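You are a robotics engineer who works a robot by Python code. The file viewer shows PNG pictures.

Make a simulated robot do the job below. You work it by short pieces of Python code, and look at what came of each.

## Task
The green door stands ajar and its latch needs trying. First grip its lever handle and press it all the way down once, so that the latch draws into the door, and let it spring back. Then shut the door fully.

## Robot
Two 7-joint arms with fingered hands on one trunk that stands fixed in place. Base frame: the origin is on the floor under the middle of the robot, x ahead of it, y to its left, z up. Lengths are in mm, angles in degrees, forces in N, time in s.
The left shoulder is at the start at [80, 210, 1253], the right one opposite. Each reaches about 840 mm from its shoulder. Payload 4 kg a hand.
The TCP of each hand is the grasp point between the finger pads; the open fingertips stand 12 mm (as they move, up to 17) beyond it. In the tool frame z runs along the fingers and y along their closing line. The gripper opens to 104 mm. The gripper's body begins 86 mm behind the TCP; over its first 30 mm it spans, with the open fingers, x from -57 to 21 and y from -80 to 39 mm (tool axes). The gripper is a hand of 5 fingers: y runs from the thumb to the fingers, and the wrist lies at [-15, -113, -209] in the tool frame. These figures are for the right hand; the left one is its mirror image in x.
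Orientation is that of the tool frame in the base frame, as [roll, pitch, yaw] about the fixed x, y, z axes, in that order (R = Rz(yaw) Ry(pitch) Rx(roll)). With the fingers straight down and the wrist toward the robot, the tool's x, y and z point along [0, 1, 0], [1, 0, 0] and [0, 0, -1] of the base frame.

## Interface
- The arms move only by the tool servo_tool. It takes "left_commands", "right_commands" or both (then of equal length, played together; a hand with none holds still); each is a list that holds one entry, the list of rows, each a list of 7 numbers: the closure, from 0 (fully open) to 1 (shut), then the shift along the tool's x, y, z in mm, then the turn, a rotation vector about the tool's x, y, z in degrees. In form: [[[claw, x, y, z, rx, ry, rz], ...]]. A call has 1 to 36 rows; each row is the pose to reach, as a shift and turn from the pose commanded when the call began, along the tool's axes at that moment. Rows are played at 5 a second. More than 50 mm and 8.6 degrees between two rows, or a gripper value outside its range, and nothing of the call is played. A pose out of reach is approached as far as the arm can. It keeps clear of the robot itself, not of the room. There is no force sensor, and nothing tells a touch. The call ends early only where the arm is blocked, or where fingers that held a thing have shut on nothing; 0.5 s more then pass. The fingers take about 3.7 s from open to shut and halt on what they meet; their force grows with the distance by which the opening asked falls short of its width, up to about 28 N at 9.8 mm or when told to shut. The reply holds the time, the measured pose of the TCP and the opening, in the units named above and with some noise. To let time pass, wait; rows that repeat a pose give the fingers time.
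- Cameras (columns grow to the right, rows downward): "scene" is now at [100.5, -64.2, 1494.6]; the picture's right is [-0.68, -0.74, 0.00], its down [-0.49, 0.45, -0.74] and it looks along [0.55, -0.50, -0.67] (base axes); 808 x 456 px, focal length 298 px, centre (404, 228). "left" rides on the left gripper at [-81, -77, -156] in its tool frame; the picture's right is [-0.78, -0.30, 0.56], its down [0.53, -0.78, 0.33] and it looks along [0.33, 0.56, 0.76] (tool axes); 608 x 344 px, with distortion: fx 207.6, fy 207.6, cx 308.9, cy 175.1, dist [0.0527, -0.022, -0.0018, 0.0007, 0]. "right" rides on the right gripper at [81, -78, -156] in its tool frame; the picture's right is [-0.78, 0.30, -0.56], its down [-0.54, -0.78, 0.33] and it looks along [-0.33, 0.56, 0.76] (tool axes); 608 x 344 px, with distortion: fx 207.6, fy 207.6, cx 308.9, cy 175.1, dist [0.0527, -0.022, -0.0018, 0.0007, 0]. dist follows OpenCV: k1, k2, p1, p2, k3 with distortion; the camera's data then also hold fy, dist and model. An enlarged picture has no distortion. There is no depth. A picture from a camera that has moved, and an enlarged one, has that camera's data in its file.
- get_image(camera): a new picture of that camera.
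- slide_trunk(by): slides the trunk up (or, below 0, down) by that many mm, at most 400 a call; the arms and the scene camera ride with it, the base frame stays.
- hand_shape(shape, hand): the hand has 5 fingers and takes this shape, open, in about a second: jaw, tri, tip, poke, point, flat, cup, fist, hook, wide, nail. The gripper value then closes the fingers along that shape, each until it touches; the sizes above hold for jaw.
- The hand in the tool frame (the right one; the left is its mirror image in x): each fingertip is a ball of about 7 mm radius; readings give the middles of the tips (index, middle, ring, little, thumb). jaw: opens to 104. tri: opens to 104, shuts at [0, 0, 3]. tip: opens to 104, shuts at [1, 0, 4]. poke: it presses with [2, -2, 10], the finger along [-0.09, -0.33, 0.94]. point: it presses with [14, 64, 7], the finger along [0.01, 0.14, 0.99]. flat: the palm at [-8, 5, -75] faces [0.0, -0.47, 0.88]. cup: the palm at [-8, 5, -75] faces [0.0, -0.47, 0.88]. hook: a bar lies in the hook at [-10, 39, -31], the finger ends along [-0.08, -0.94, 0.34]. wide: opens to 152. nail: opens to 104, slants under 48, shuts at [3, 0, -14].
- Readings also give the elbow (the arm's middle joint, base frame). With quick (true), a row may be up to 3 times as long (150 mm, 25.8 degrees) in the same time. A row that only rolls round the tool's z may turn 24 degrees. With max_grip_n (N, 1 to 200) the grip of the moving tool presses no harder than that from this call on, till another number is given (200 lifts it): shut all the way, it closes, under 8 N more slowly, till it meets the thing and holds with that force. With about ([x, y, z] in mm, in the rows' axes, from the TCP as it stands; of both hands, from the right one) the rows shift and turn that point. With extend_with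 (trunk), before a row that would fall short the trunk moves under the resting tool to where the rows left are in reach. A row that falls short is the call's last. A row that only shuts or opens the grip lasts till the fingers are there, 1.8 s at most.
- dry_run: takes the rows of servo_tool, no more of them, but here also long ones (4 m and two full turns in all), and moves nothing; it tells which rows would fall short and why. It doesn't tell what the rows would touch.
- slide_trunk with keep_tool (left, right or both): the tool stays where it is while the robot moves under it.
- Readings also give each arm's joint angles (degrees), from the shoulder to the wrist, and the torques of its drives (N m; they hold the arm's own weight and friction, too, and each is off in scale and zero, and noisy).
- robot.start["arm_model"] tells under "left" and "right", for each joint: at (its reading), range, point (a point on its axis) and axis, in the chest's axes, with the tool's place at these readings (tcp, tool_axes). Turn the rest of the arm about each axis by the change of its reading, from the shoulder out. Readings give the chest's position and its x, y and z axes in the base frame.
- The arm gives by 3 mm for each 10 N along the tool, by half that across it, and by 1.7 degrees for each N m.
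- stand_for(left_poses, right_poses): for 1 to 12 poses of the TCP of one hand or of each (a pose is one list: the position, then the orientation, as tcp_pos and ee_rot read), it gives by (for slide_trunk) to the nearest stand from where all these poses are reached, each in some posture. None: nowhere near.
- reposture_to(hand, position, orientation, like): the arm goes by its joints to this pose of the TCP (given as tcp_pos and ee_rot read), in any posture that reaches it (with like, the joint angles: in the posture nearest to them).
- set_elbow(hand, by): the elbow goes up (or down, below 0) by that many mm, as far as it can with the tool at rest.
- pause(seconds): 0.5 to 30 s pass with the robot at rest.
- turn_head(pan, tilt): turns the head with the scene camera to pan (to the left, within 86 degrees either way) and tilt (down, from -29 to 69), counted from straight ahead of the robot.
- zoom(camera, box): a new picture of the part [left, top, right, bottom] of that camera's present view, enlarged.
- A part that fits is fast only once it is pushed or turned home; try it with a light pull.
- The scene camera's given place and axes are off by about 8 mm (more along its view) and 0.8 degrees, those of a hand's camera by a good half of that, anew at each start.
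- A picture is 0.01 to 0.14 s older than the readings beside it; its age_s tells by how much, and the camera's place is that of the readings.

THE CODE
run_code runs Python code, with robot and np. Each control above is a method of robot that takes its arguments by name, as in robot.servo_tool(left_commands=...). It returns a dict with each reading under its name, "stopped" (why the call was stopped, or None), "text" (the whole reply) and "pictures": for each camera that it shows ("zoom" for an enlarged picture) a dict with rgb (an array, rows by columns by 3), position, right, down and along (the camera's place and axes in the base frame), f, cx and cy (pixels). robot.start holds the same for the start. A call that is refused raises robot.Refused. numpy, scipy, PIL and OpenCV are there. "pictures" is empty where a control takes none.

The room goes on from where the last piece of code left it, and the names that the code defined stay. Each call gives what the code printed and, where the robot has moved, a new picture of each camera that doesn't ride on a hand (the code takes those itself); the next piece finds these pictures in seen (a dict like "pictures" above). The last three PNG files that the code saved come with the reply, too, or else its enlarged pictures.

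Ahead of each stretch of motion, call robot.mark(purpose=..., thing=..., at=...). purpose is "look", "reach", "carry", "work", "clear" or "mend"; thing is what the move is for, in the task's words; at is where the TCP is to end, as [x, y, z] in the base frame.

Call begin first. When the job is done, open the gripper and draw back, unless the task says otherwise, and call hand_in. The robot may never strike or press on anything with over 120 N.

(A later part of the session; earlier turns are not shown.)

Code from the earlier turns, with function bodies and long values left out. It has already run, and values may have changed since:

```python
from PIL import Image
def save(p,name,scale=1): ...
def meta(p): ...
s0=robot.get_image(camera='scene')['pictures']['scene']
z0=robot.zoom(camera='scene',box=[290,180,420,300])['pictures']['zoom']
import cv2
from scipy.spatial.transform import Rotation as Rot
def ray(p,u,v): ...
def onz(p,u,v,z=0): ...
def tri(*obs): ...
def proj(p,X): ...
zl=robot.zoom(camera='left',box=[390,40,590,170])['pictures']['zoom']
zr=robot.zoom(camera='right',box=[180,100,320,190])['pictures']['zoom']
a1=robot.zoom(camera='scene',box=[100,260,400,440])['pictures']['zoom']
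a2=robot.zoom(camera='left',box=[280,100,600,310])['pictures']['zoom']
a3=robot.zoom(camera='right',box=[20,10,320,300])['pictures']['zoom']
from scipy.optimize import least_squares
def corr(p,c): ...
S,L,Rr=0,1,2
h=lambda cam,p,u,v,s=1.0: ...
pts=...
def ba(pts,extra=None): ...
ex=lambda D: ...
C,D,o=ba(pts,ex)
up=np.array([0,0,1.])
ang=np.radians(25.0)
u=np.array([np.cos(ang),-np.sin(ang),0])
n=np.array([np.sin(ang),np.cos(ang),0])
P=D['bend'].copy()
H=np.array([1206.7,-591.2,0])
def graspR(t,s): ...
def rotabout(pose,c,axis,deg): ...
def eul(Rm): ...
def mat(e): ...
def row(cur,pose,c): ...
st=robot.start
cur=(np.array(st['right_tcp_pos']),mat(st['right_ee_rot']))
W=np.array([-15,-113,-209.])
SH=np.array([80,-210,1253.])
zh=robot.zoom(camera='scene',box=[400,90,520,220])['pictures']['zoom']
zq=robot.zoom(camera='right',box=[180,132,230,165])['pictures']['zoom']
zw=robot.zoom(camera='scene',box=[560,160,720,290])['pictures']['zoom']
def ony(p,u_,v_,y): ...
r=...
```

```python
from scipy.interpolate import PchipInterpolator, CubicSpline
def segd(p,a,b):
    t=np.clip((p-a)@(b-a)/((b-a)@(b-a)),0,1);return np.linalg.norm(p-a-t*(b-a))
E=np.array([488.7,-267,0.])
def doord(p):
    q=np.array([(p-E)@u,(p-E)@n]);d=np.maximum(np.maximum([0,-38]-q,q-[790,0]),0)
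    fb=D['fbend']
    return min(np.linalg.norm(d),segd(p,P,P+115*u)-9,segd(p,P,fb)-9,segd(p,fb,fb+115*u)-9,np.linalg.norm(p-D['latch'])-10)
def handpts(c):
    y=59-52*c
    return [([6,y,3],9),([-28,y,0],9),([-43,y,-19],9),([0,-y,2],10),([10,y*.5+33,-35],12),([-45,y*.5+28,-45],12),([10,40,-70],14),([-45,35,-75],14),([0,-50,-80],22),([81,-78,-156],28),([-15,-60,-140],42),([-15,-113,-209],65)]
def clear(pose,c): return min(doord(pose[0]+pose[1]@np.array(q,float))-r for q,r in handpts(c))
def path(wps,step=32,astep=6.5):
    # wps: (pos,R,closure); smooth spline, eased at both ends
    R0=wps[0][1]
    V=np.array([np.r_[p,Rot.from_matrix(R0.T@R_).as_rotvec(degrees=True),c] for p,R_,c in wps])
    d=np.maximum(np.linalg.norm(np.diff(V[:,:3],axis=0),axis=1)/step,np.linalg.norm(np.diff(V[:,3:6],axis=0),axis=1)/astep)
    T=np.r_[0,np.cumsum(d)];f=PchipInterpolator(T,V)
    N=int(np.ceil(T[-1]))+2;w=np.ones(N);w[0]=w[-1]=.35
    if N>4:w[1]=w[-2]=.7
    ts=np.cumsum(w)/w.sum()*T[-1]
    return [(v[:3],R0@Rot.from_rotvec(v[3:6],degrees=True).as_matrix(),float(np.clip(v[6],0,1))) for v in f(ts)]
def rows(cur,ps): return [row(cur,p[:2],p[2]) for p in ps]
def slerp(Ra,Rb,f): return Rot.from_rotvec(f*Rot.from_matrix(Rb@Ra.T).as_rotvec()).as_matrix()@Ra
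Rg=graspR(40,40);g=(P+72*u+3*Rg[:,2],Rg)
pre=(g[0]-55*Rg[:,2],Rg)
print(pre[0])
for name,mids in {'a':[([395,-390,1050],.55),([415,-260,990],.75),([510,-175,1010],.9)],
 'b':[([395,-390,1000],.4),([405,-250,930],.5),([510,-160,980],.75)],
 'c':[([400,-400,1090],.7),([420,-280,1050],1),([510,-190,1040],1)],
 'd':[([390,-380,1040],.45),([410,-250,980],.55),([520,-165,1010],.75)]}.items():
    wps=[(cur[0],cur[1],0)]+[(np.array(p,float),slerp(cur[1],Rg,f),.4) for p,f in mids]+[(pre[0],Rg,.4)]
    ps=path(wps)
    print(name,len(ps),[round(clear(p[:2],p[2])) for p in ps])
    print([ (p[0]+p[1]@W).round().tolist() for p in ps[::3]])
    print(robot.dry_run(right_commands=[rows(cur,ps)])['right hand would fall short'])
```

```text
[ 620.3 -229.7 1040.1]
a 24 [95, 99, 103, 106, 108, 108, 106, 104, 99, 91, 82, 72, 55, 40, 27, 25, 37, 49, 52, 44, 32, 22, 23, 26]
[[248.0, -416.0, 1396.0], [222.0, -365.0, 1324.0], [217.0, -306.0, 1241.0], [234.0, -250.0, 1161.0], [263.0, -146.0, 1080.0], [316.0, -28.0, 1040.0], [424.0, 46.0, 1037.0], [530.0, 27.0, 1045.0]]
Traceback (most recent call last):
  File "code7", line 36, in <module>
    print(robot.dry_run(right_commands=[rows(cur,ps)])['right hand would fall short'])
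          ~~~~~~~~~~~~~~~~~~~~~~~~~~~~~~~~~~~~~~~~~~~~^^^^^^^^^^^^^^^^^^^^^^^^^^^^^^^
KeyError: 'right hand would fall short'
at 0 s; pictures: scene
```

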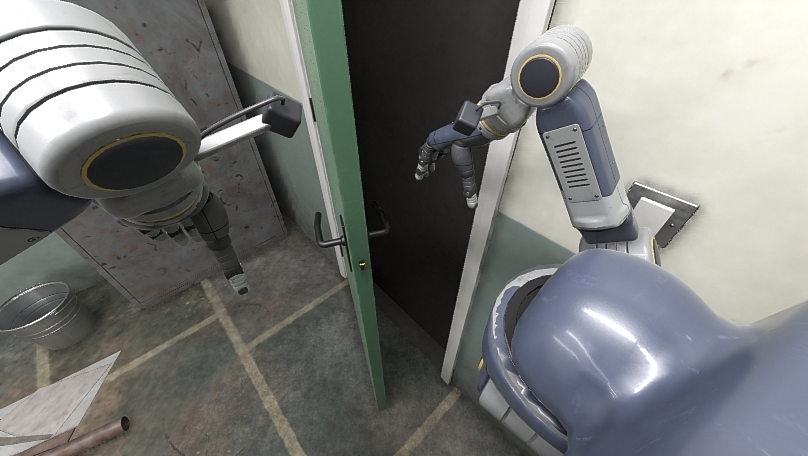

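```python
cands={'a':[([395,-390,1050],.55),([405,-260,990],.75),([510,-165,1010],.9)],
 'b':[([395,-390,1000],.4),([395,-250,930],.55),([510,-155,980],.8)],
 'd':[([385,-400,1040],.3),([390,-260,960],.6),([510,-160,1000],.85)],
 'e':[([385,-395,1050],.3),([395,-270,985],.65),([510,-165,1020],.9)]}
PS={}
for name,mids in cands.items():
    wps=[(cur[0],cur[1],0)]+[(np.array(p,float),slerp(cur[1],Rg,f),.4) for p,f in mids]+[(pre[0],Rg,.4)]
    ps=path(wps);PS[name]=ps
    print(name,len(ps),[round(clear(p[:2],p[2])) for p in ps])
    print([round(np.linalg.norm(p[0]+p[1]@W-SH)) for p in ps])
    print([ (p[0]+p[1]@W).round().tolist() for p in ps[::3]])
    print('cam',[ (p[0]+p[1]@np.array([81,-78,-156])).round().tolist() for p in ps[::3]])
    more=[(*q,.4) for q in [g,rotabout(g,P,n,25),rotabout(g,P,n,45),rotabout(g,P,n,55),g,rotabout(g,H,up,12),rotabout(g,H,up,25)]]
    print(robot.dry_run(right_commands=[rows(cur,ps+more)])['text'])
```

```text
a 25 [95, 98, 102, 104, 106, 106, 105, 103, 100, 92, 84, 75, 63, 49, 38, 34, 39, 50, 61, 61, 47, 35, 23, 23, 26]
[302, 281, 252, 225, 201, 183, 171, 167, 171, 182, 198, 220, 250, 285, 317, 348, 386, 426, 463, 491, 514, 534, 552, 564, 569]
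[[249.0, -416.0, 1397.0], [225.0, -366.0, 1326.0], [220.0, -308.0, 1244.0], [233.0, -253.0, 1165.0], [257.0, -156.0, 1085.0], [296.0, -38.0, 1041.0], [398.0, 48.0, 1036.0], [498.0, 46.0, 1041.0], [568.0, 2.0, 1050.0]]
cam [[289.0, -322.0, 1344.0], [296.0, -290.0, 1278.0], [316.0, -257.0, 1208.0], [343.0, -228.0, 1145.0], [372.0, -155.0, 1082.0], [409.0, -57.0, 1053.0], [505.0, 14.0, 1061.0], [598.0, 1.0, 1076.0], [662.0, -49.0, 1091.0]]
every row is in reach
right fingertips at the last pose, as now bent (base frame): [[564.0, -579.0, 1060.0], [552.0, -588.0, 1054.0], [536.0, -594.0, 1049.0], [512.0, -589.0, 1050.0], [559.0, -506.0, 969.0]]
b 24 [95, 97, 99, 100, 85, 73, 66, 64, 64, 65, 46, 31, 34, 42, 47, 51, 59, 66, 52, 38, 28, 16, 21, 26]
[299, 273, 240, 215, 200, 195, 197, 205, 214, 226, 244, 266, 288, 313, 347, 386, 426, 461, 488, 511, 532, 550, 563, 569]
[[249.0, -415.0, 1390.0], [231.0, -362.0, 1274.0], [229.0, -305.0, 1165.0], [230.0, -229.0, 1085.0], [236.0, -108.0, 1033.0], [309.0, -1.0, 1023.0], [423.0, 54.0, 1028.0], [529.0, 28.0, 1042.0]]
cam [[289.0, -321.0, 1337.0], [304.0, -287.0, 1226.0], [324.0, -252.0, 1128.0], [336.0, -193.0, 1058.0], [348.0, -87.0, 1015.0], [424.0, -4.0, 1022.0], [533.0, 27.0, 1046.0], [629.0, -18.0, 1078.0]]
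every row is in reach
right fingertips at the last pose, as now bent (base frame): [[564.0, -579.0, 1060.0], [552.0, -588.0, 1054.0], [536.0, -594.0, 1049.0], [512.0, -589.0, 1050.0], [559.0, -506.0, 969.0]]
d 22 [95, 97, 100, 101, 90, 80, 73, 69, 62, 49, 39, 37, 35, 43, 54, 63, 57, 44, 33, 21, 22, 26]
[301, 277, 246, 222, 204, 194, 189, 190, 206, 234, 267, 297, 334, 376, 418, 456, 485, 510, 531, 551, 563, 569]
[[250.0, -417.0, 1390.0], [231.0, -371.0, 1277.0], [221.0, -306.0, 1171.0], [227.0, -163.0, 1077.0], [271.0, -41.0, 1038.0], [388.0, 47.0, 1036.0], [495.0, 46.0, 1041.0], [568.0, 2.0, 1050.0]]
cam [[289.0, -322.0, 1337.0], [299.0, -292.0, 1228.0], [315.0, -251.0, 1133.0], [338.0, -137.0, 1056.0], [386.0, -43.0, 1036.0], [498.0, 21.0, 1053.0], [597.0, 3.0, 1073.0], [662.0, -49.0, 1091.0]]
every row is in reach
right fingertips at the last pose, as now bent (base frame): [[564.0, -579.0, 1060.0], [552.0, -588.0, 1054.0], [536.0, -594.0, 1049.0], [512.0, -589.0, 1050.0], [559.0, -506.0, 969.0]]
e 22 [95, 97, 99, 100, 91, 82, 75, 70, 67, 56, 47, 39, 33, 36, 48, 60, 62, 54, 42, 27, 24, 26]
[300, 276, 244, 218, 199, 188, 181, 182, 195, 218, 249, 280, 315, 359, 406, 449, 483, 509, 531, 551, 563, 569]
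[[250.0, -416.0, 1390.0], [229.0, -367.0, 1277.0], [221.0, -297.0, 1180.0], [231.0, -176.0, 1099.0], [272.0, -59.0, 1054.0], [388.0, 43.0, 1047.0], [497.0, 47.0, 1047.0], [568.0, 2.0, 1050.0]]
cam [[289.0, -322.0, 1337.0], [299.0, -289.0, 1228.0], [317.0, -244.0, 1143.0], [343.0, -153.0, 1080.0], [387.0, -65.0, 1056.0], [496.0, 11.0, 1069.0], [596.0, 1.0, 1083.0], [662.0, -49.0, 1091.0]]
every row is in reach
right fingertips at the last pose, as now bent (base frame): [[564.0, -579.0, 1060.0], [552.0, -588.0, 1054.0], [536.0, -594.0, 1049.0], [512.0, -589.0, 1050.0], [559.0, -506.0, 969.0]]
at 0 s; pictures: scene
```

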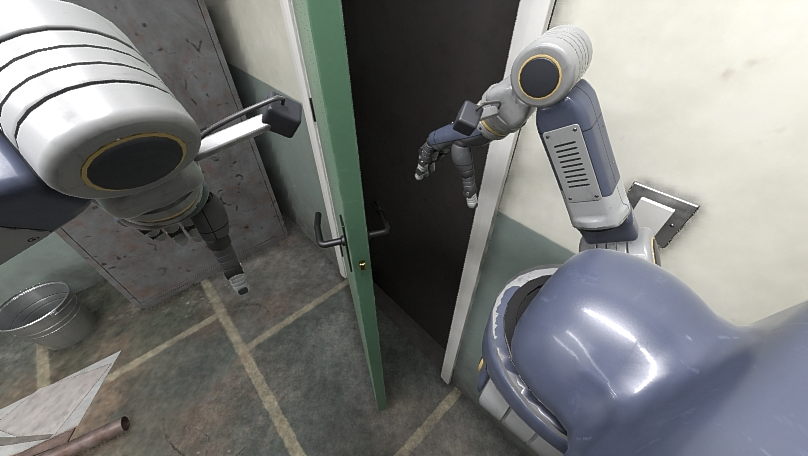

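```python
mids=[([385,-395,1050],.3),([392,-270,988],.65),([510,-165,1028],.9)]
wps=[(cur[0],cur[1],0)]+[(np.array(p,float),slerp(cur[1],Rg,f),.48) for p,f in mids]+[(pre[0],Rg,.48)]
ps=path(wps,step=30,astep=6)
print([round(clear(p[:2],p[2])) for p in ps])
dr=robot.dry_run(right_commands=[rows(cur,ps)])['text'];print(dr)
def show(r):
    print('stopped',r['stopped'],'t',r['clock'])
    for k in ['right_tcp_pos','right_ee_rot','right_gripper_width','right_fingertips','right_joint angles','right_joint torques','right_elbow','chest position']: print(k,r.get(k))
def go(ps,**kw):
    global cur,last
    r=robot.servo_tool(right_commands=[rows(cur,ps)],**kw);last=r
    cur=ps[-1][:2];show(r)
    print('err',np.array(r['right_tcp_pos'])-cur[0],Rot.from_matrix(mat(r['right_ee_rot'])@cur[1].T).as_rotvec(degrees=True))
    return r
if dr.startswith('every row'):
    robot.mark(purpose='reach',thing='lever handle of the green door',at=g[0].tolist())
    r=go(ps);print(r['text'])
    l1=robot.get_image(camera='left')['pictures']['left'];r1=robot.get_image(camera='right')['pictures']['right']
    save(l1,'l1.png',2);save(r1,'r1.png',2)
```

```text
[95, 97, 99, 100, 97, 87, 81, 76, 74, 66, 57, 49, 43, 39, 39, 49, 56, 64, 64, 54, 43, 26, 22, 22]
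every row is in reach
right fingertips at the last pose, as now bent (base frame): [[610.0, -264.0, 1087.0], [595.0, -267.0, 1081.0], [578.0, -266.0, 1076.0], [559.0, -252.0, 1077.0], [636.0, -196.0, 996.0]]
stopped None t 8.4
right_tcp_pos [621.5, -228.1, 1043.1]
right_ee_rot [122.7, -24.5, 7.6]
right_gripper_width 55.4
right_fingertips [[6.2, 34.2, 3.5], [-11.5, 34.2, 3.6], [-27.1, 34.9, 0.2], [-42.9, 37.5, -12.3], [-0.6, -35.3, 3.2]]
right_joint angles [-26.4, 53.9, 8.8, 31.5, -99.8, -106.1, 118.8]
right_joint torques [0.21, 14.65, -1.29, 4.84, -1.35, 0.08, -0.1]
right_elbow [286.2, -104.4, 1060.2]
chest position [3.5, -0.0, 1252.6]
err [1.2 1.6 3. ] [-0.  -0.1 -0.1]
clock: 8.4
left_tcp_pos: [423.4, -64.2, 1230.7]
left_ee_rot: [-179.8, 0.0, 90.2]
left_gripper_width: 103.5
left_shape: jaw
left_fingertips: [[-6.3, 58.4, 3.7], [11.5, 58.6, 4.8], [28.1, 60.1, 0.3], [43.1, 57.0, -18.9], [0.6, -58.9, 2.1]]
left_joint angles: [0.4, 109.6, -68.6, 91.0, 71.8, -110.6, 84.1]
left_joint torques: [-1.03, 10.89, 4.65, -2.33, -0.81, -0.01, -0.06]
left_elbow: [364.0, 231.8, 1345.3]
right_tcp_pos: [621.5, -228.1, 1043.1]
right_ee_rot: [122.7, -24.5, 7.6]
right_gripper_width: 55.4
right_shape: jaw
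right_fingertips: [[6.2, 34.2, 3.5], [-11.5, 34.2, 3.6], [-27.1, 34.9, 0.2], [-42.9, 37.5, -12.3], [-0.6, -35.3, 3.2]]
right_joint angles: [-26.4, 53.9, 8.8, 31.5, -99.8, -106.1, 118.8]
right_joint torques: [0.21, 14.65, -1.29, 4.84, -1.35, 0.08, -0.1]
right_elbow: [286.2, -104.4, 1060.2]
right joints allow a turn about the tool's z of: [20.0, -250.0]
trunk travel left (down, up): [-628.0, 212.0]
chest position: [3.5, -0.0, 1252.6]
chest axes: [[1.0, 0.0, -0.0031], [0.0, 1.0, 0.0], [0.0031, 0.0, 1.0]]
head pan, tilt: [-42.6, 41.8]
at 8 s; pictures: scene, l1.png, r1.png
```

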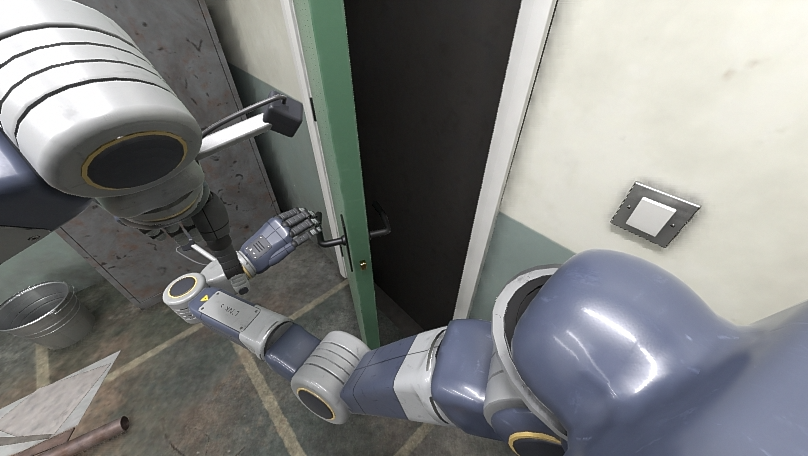

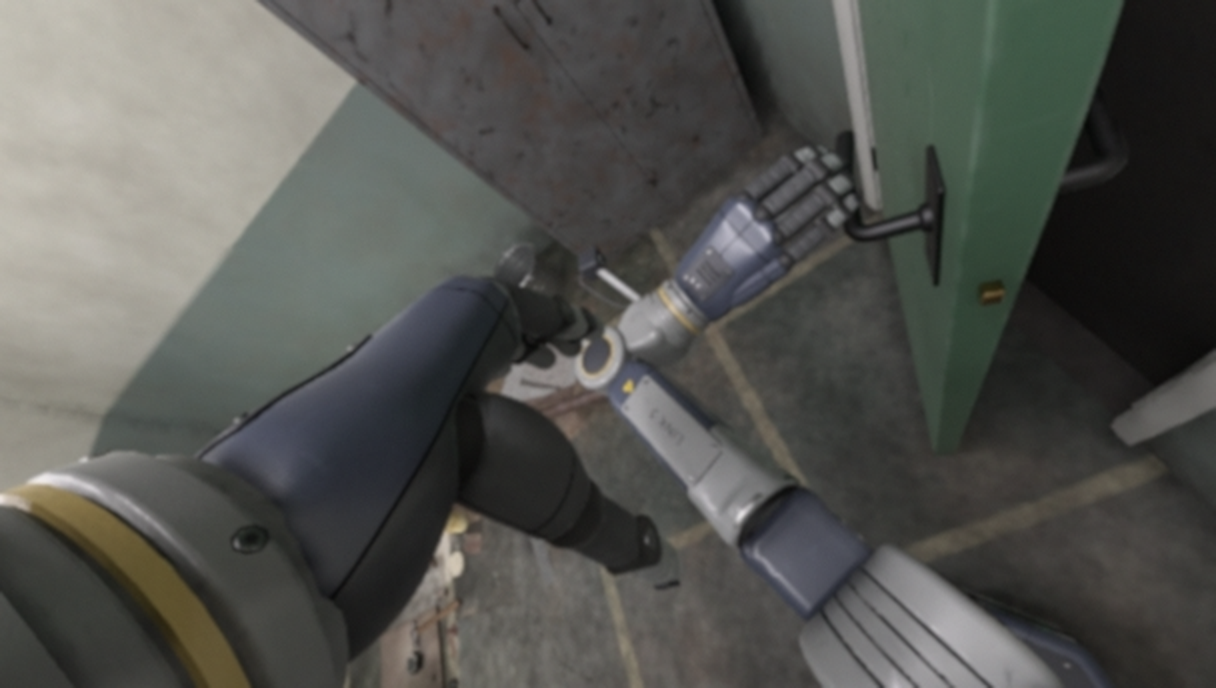

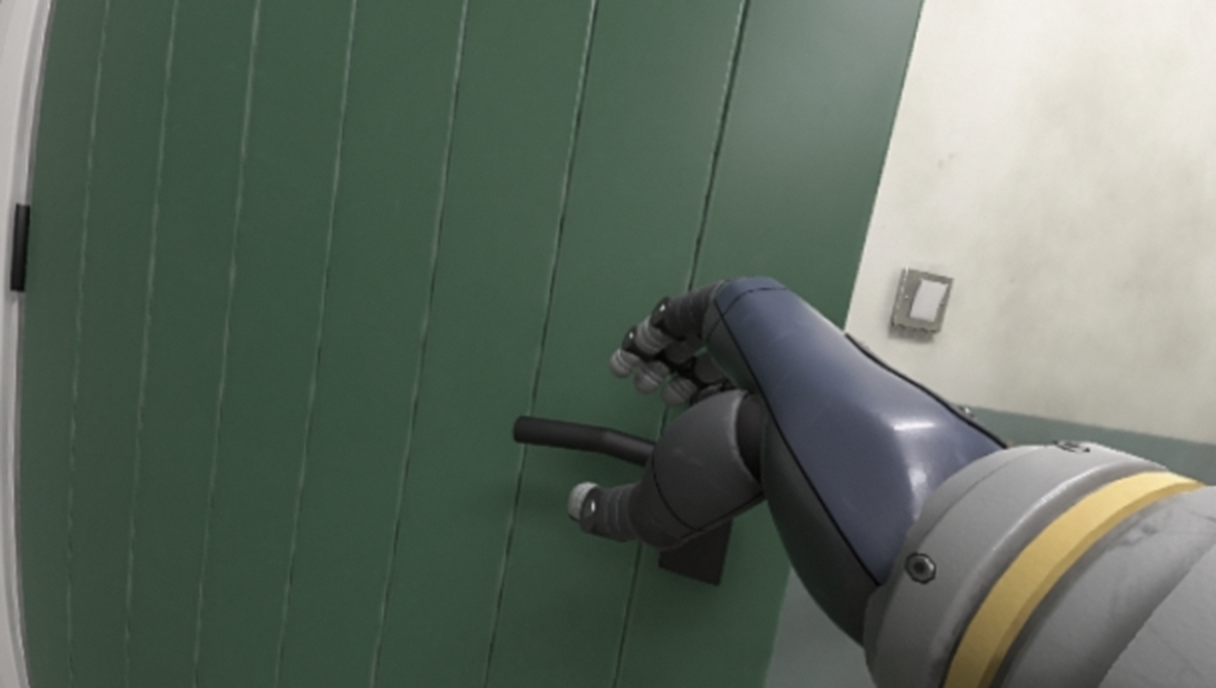

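```python
zr1=robot.zoom(camera='right',box=[240,170,400,300])['pictures']['zoom']
zs1=robot.zoom(camera='scene',box=[290,180,420,300])['pictures']['zoom']
zl1=robot.zoom(camera='left',box=[390,40,590,170])['pictures']['zoom']
def overlay(p,c,Xs,name,sc=2):
    im=cv2.resize(np.array(p['rgb']).astype('uint8'),None,fx=sc,fy=sc,interpolation=cv2.INTER_CUBIC)
    for X in Xs:
        q=proj(corr(p,C[c]),X)*sc
        cv2.circle(im,(int(round(q[0])),int(round(q[1]))),3,(255,0,0),-1)
    Image.fromarray(im).save(name)
kink=tri((corr(z0,C[0]),261,172),(corr(zl,C[1]),243/2,260/2));print(kink,(kink[0]-P)@u,(kink[0]-P)@n)
plBF=D['plBN']+D['plTF']-D['plTN']
Xs=[D[k] for k in ['tip','bend','root','latch','plBN','plTN','plTF']]+[kink[0],plBF]
overlay(zr1,2,Xs,'a1.png');overlay(zs1,0,Xs,'a2.png');overlay(zl1,1,Xs,'a3.png')
print('hinge mid',ony(corr(r1,C[2]),20/2,247/2,-591))
```

```text
(array([ 624.6, -264.7, 1021.7]), [0.2, 0.2]) 57.28370070996558 0.5789133522825597
hinge mid [1186.8 -591.  1053.6]
at 8 s; pictures: a1.png, a2.png, a3.png
```

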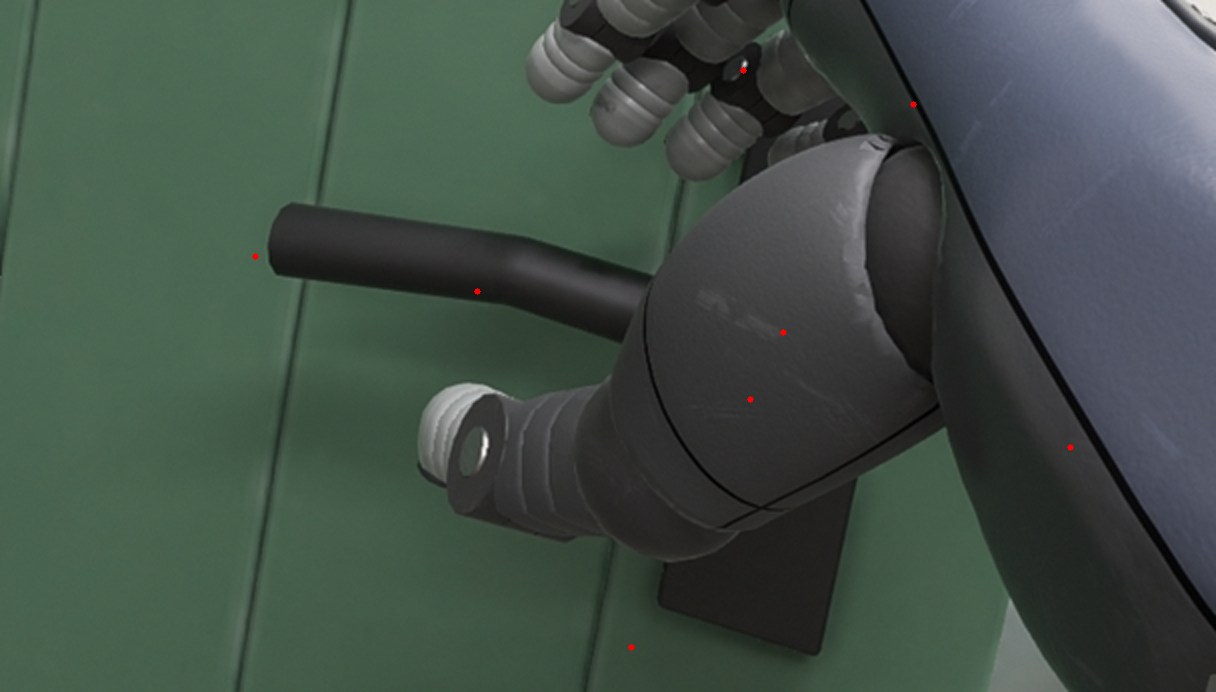

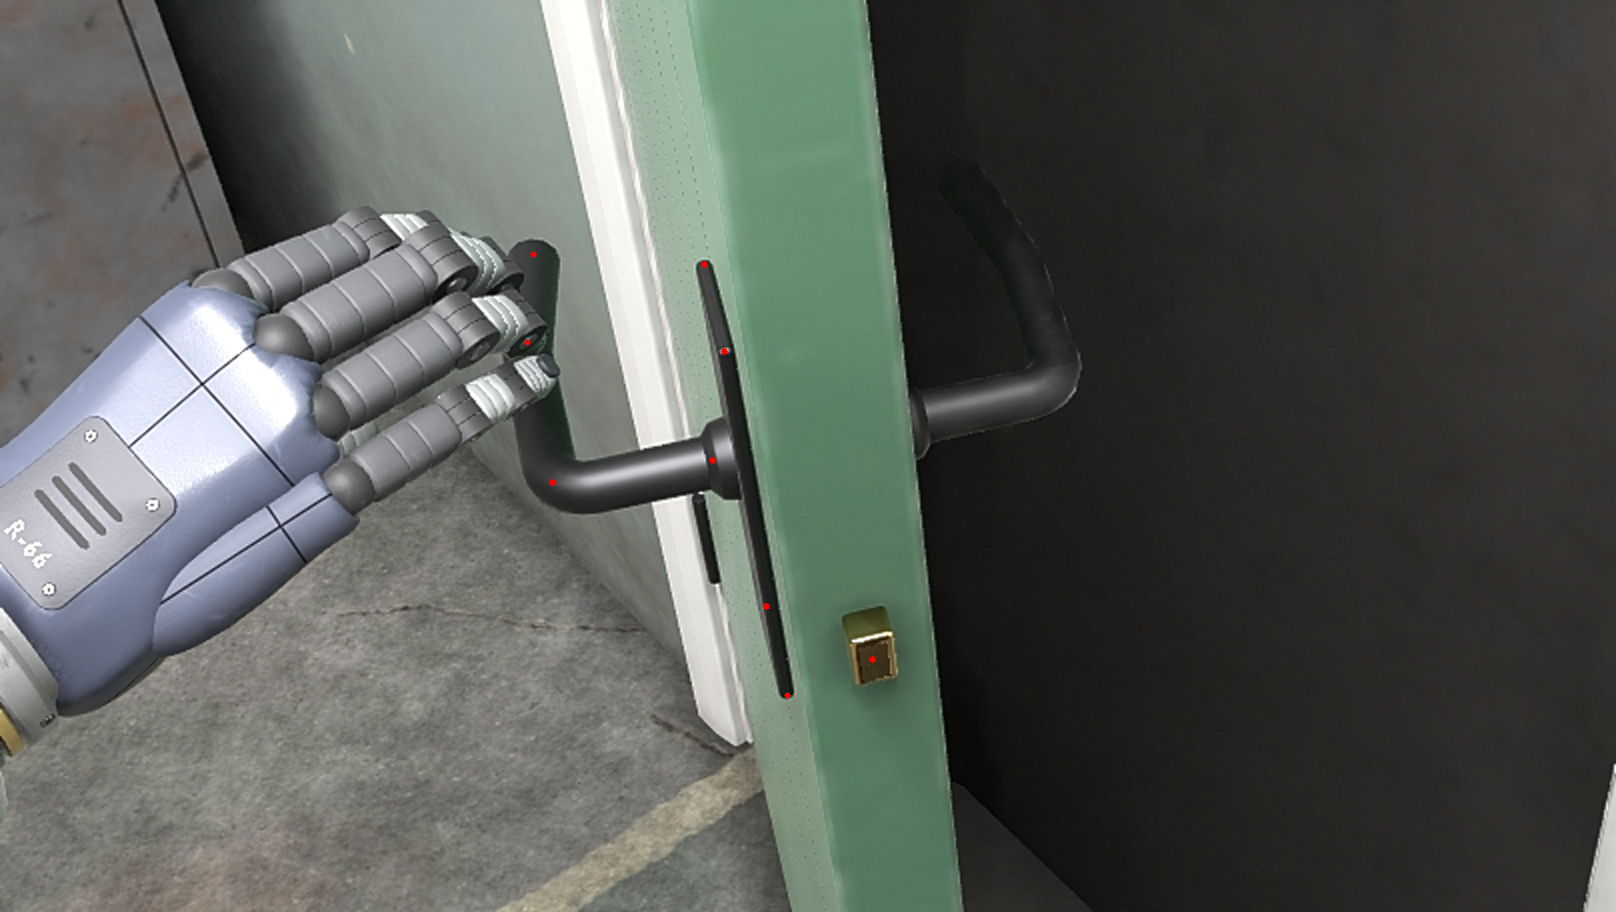

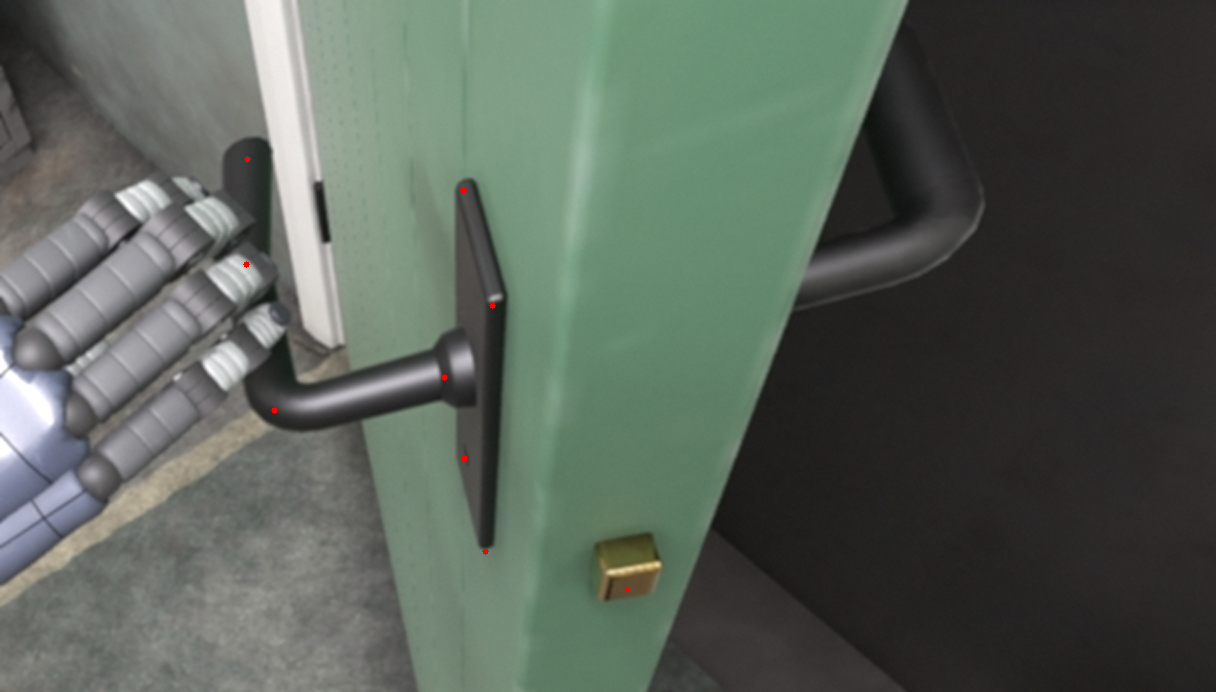

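```python
import copy
pts2={k:(list(v[0]),v[1]) for k,v in pts.items()}
pts2['tip'][0].append(h(Rr,zr1,280,240,2))
pts2['kink']=([(S,z0,261,172,2),h(L,zl,243,260,2),h(Rr,zr1,517,270,2)],None)
pts2['plBN'][0].append(h(Rr,zr1,817,653,2))
pts2['hmid']=([h(S,s0,626,219,1),h(Rr,r1,20,247,1)],None)
pts2['sw1']=([(S,zw,388,77,2),h(Rr,r1,905,268,1)],None)
pts2['sw2']=([(S,zw,612,160,2),h(Rr,r1,952,278,1)],None)
ex2=lambda D: ex(D)+list((D['hmid']-D['hinge'])[:2]/2)
C2,D2,o=ba(pts2,ex2)
print(np.round(C2,2).tolist(),o.cost,np.abs(o.fun).max())
for k in D2: print(k,D2[k], np.array([(D2[k]-D2['bend'])@u,(D2[k]-D2['bend'])@n]))
print('dia',70/2/zr1['f']*((D2['tip']-zr1['position'])@zr1['along']))
# check with own fingertips
Rm=mat(last['right_ee_rot']);T=np.array(last['right_tcp_pos'])
for q in last['right_fingertips']: print(2*proj(corr(zr1,C2[2]),T+Rm@q),2*proj(corr(zs1,C2[0]),T+Rm@q))
```

```text
[[-0.5, 0.1, -0.13, -0.04, 2.42, -1.14], [-0.2, 0.2, 0.32, 5.74, -0.86, -3.13], [-0.11, 0.27, -0.03, -1.46, -1.43, -5.35]] 11.747066643122494 1.9132177847398257
latch [ 463.4 -279.9  999.7] [-76.5 -77. ]
TA [1166.3   39.6    0. ] [425.4 509.6]
TB [1466.1   91.1    0. ] [675.5 682.9]
TC [549.4  89.2   0. ] [-154.6  293.8]
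TD [325.6  40.7   0. ] [-337.   155.3]
pipe [1166.   548.2   30.4] [210.3 970.3]
paper [1580.2  517.5    7.6] [ 598.6 1117.7]
crack [1294.5 -129.2   -0. ] [613.  410.8]
dot [698.2 304.6   0. ] [-110.8  551.9]
dot2 [1669.6  191.9    0. ] [817.2 860.3]
dbL [ 482.9 -270.3    7.9] [-62.9 -60.1]
dbR [ 465.  -303.2    7.2] [-65.2 -97.5]
postout [ 351.7 -581.9   -0. ] [ -50.2 -398. ]
postin [ 398.8 -584.7    0. ] [  -6.3 -380.6]
bend [ 565.4 -242.4 1019.4] [0. 0.]
tip [ 665.7 -294.6 1015.1] [113.   -4.9]
root [ 541.9 -282.2 1019.4] [ -4.5 -46. ]
plTN [ 521.5 -281.5 1076.5] [-23.2 -54. ]
plTF [ 556.5 -298.2 1076.6] [ 15.6 -54.3]
plBN [ 521.1 -281.9  930.4] [-23.4 -54.5]
fbend [ 500.4 -380.7 1019.8] [  -0.5 -152.8]
hpost [1203.1 -582.7    0. ] [721.8 -38.9]
hinge [1188.6 -590.   208.1] [711.7 -51.6]
kink [ 617.3 -266.  1024.4] [57.1  0.6]
hmid [1188.5 -590.1 1051.1] [711.7 -51.7]
sw1 [ 142.2 -595.4 1232.9] [-234.3 -498.8]
sw2 [  60.3 -594.4 1234. ] [-309.  -532.5]
dia 15.492648927451963
[562.   63.8] [447.3 250.8]
[631.4 111. ] [487.2 293.1]
[701.6 143.1] [516.1 330.8]
[805.1 155.9] [529.4 370.5]
[470.3 435.1] [347. 430.]
at 8 s; pictures: none, as the robot has not moved
```

```python
C=C2;D=D2
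P=D['bend']-2.5*u;E=np.r_[D['dbL'][:2],0];H=np.array([1189.,-590,0])
G=D['kink']+0.375*(D['tip']-D['kink'])
off=np.array([0.8,1.0,2.0])
cur=(cur[0]+off,cur[1])
g=(G+1.0*Rg[:,2],Rg)
ps=path([(cur[0],cur[1],.48),(g[0],Rg,.55)],step=20)
print([round(clear(p[:2],p[2])) for p in ps])
more=[(*q,.5) for q in [rotabout(g,P,n,a) for a in (15,30,45,55)]]
dr=robot.dry_run(right_commands=[rows(cur,ps+more)])['text'];print(dr)
def looks():
    global zr2,zs2,zl2
    zr2=robot.zoom(camera='right',box=[240,170,400,300])['pictures']['zoom']
    zs2=robot.zoom(camera='scene',box=[290,180,420,300])['pictures']['zoom']
    zl2=robot.zoom(camera='left',box=[390,40,590,170])['pictures']['zoom']
    save(zr2,'a1.png',2);save(zs2,'a2.png',2);save(zl2,'a3.png',2)
if dr.startswith('every row'):
    robot.mark(purpose='reach',thing='lever handle of the green door',at=g[0].tolist())
    r=go(ps+[(g[0],Rg,1.0)])
    looks()
```

```text
[17, 13, 13, 11, 9]
every row is in reach
right fingertips at the last pose, as now bent (base frame): [[618.0, -293.0, 963.0], [603.0, -295.0, 969.0], [590.0, -296.0, 979.0], [579.0, -293.0, 996.0], [593.0, -235.0, 936.0]]
stopped None t 12.8
right_tcp_pos [633.7, -279.2, 1019.5]
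right_ee_rot [122.8, -24.7, 7.6]
right_gripper_width 3.2
right_fingertips [[15.1, 7.8, 3.4], [-11.1, 3.8, 2.2], [-27.2, 5.1, 0.9], [-43.2, 6.5, -12.4], [-0.7, -11.4, 2.9]]
right_joint angles [-20.7, 52.4, 8.4, 30.0, -99.2, -101.1, 122.3]
right_joint torques [0.73, 19.63, -3.42, 7.23, -3.89, -0.25, 0.05]
right_elbow [288.3, -128.1, 1053.1]
chest position [4.6, -1.6, 1252.6]
err [-2.1 -1.7 -0.9] [ 0.1 -0.3 -0.1]
at 13 s; pictures: scene, a1.png, a2.png, a3.png
```

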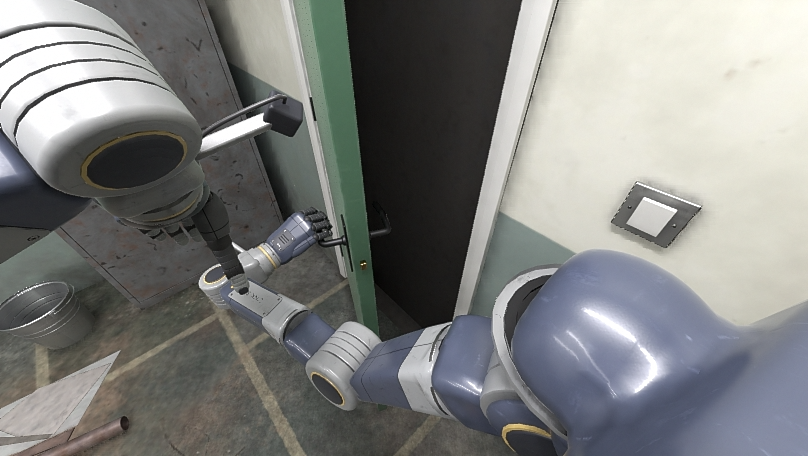

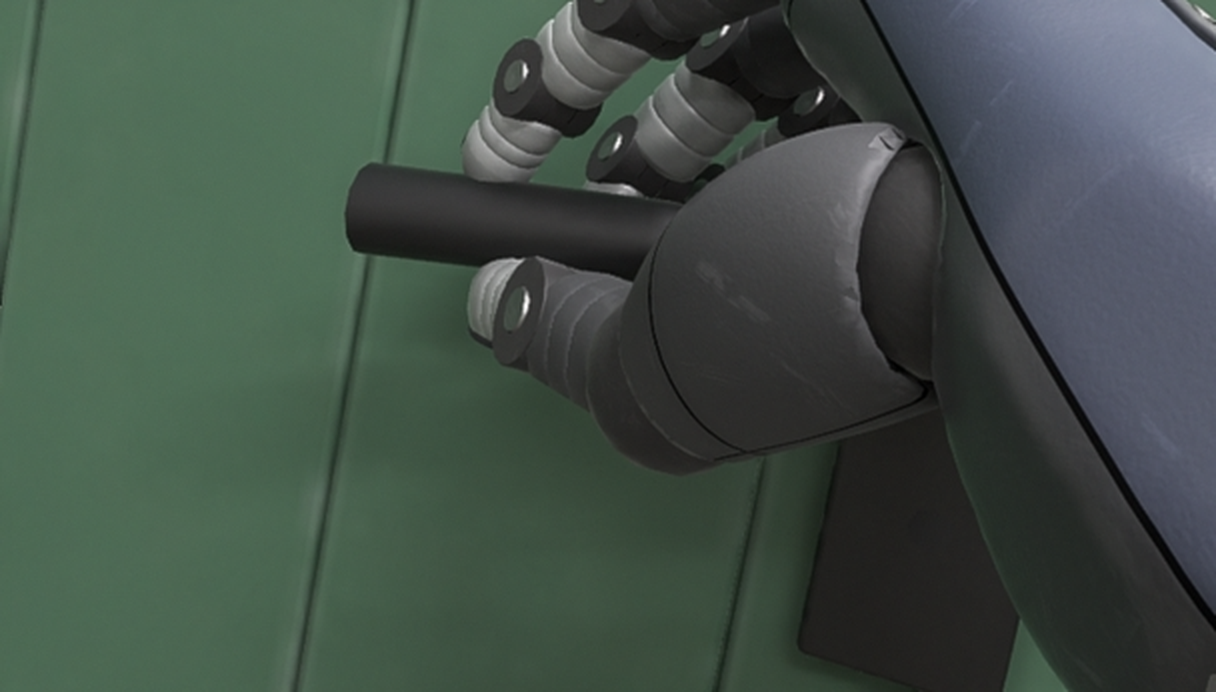

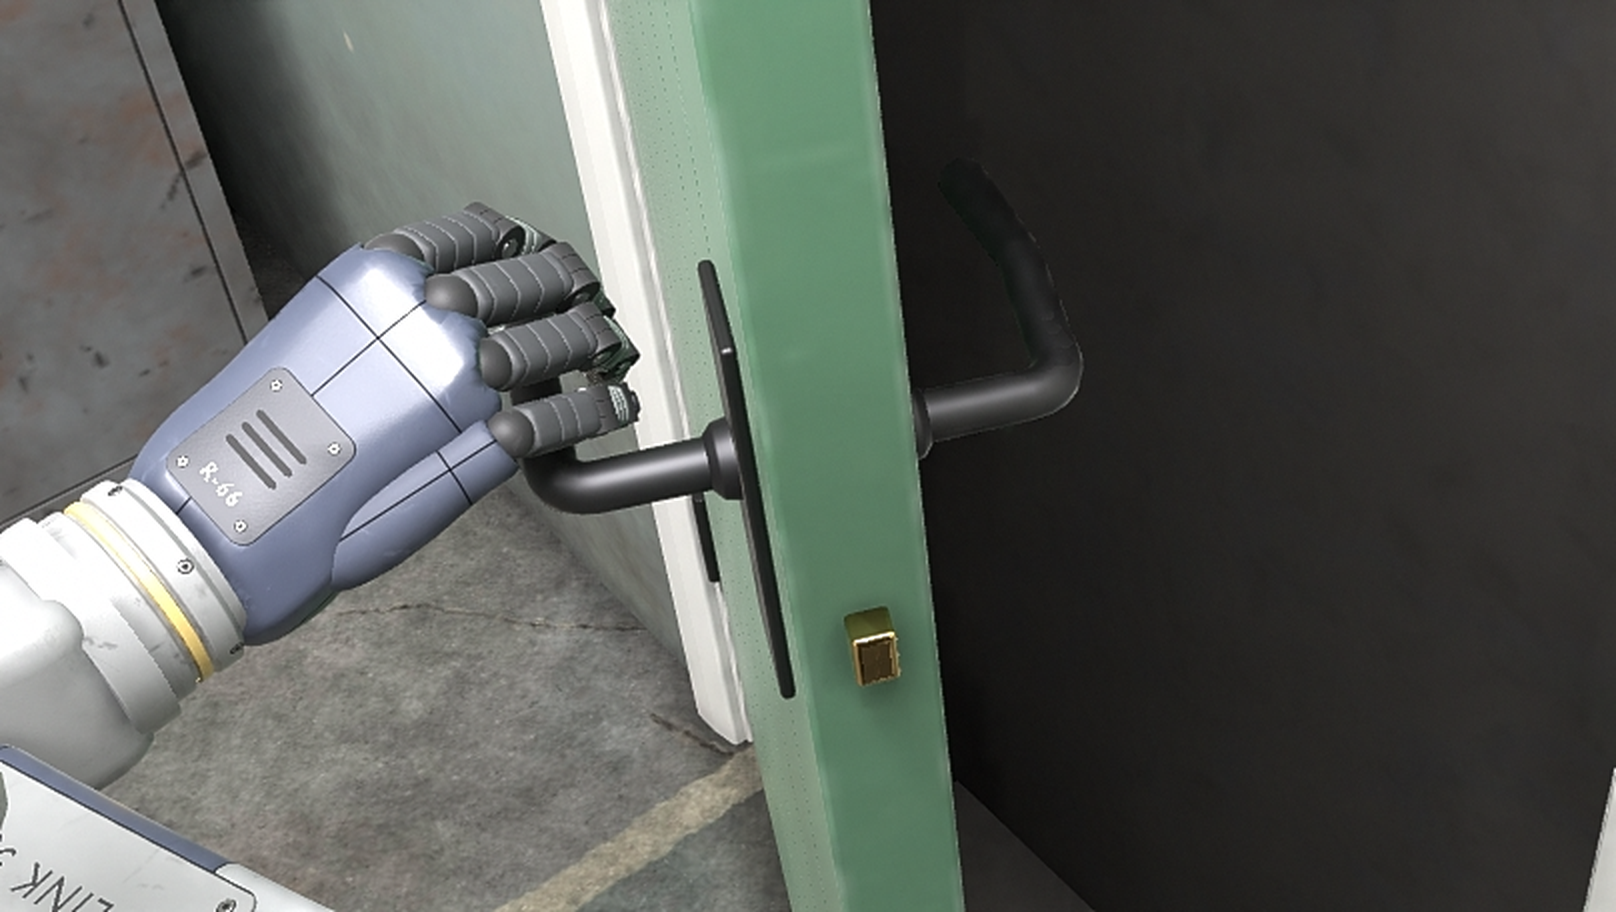

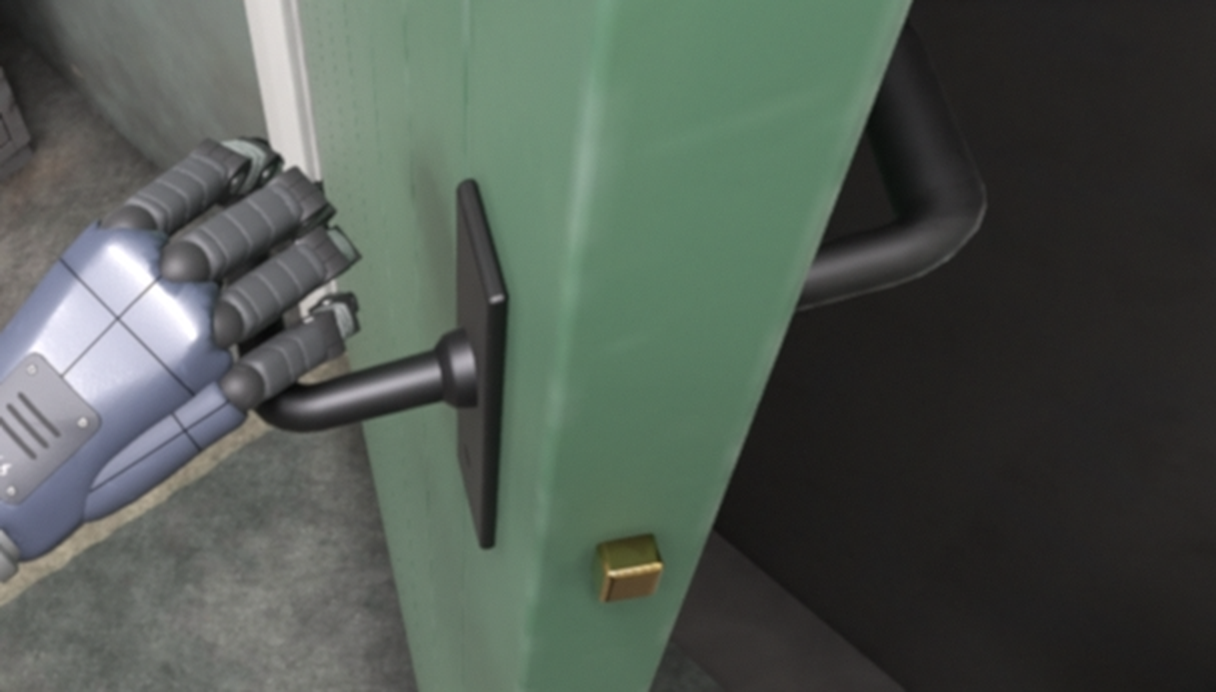

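```python
zs_rest=zs2
tgt=rotabout(g,P,n,30)
robot.mark(purpose='work',thing='lever handle: press it down',at=tgt[0].tolist())
r=go([(*rotabout(g,P,n,a),1.0) for a in (2,6,11,16,21,25,28,30)])
looks()
ftip=D['fbend']+113*u+5*n-4*up
Xs=[rotabout((ftip,Rg),P,n,a)[0] for a in (0,10,20,30,40,50)]
overlay(zs2,0,Xs,'a2.png')
```

```text
stopped stopped in row 8 (right hand): the held thing left the tool; the commanded pose is now the measured one t 14.9
right_tcp_pos [623.3, -273.3, 983.3]
right_ee_rot [138.4, 0.7, 4.5]
right_gripper_width 0.0
right_fingertips [[9.4, 10.0, 5.8], [-10.9, -4.6, -0.4], [-27.7, 0.8, 0.9], [-43.0, 3.5, -11.8], [2.9, 4.7, -2.8]]
right_joint angles [-21.5, 55.1, 14.3, 32.1, -89.6, -98.6, 94.9]
right_joint torques [0.42, 14.68, -1.43, 4.41, -1.0, 0.29, -0.11]
right_elbow [297.9, -117.4, 1067.6]
chest position [4.0, 0.0, 1253.2]
err [-3.1 -0.1  3.6] [ 0.  -0.7 -0. ]
at 15 s; pictures: scene, a1.png, a3.png, a2.png
```

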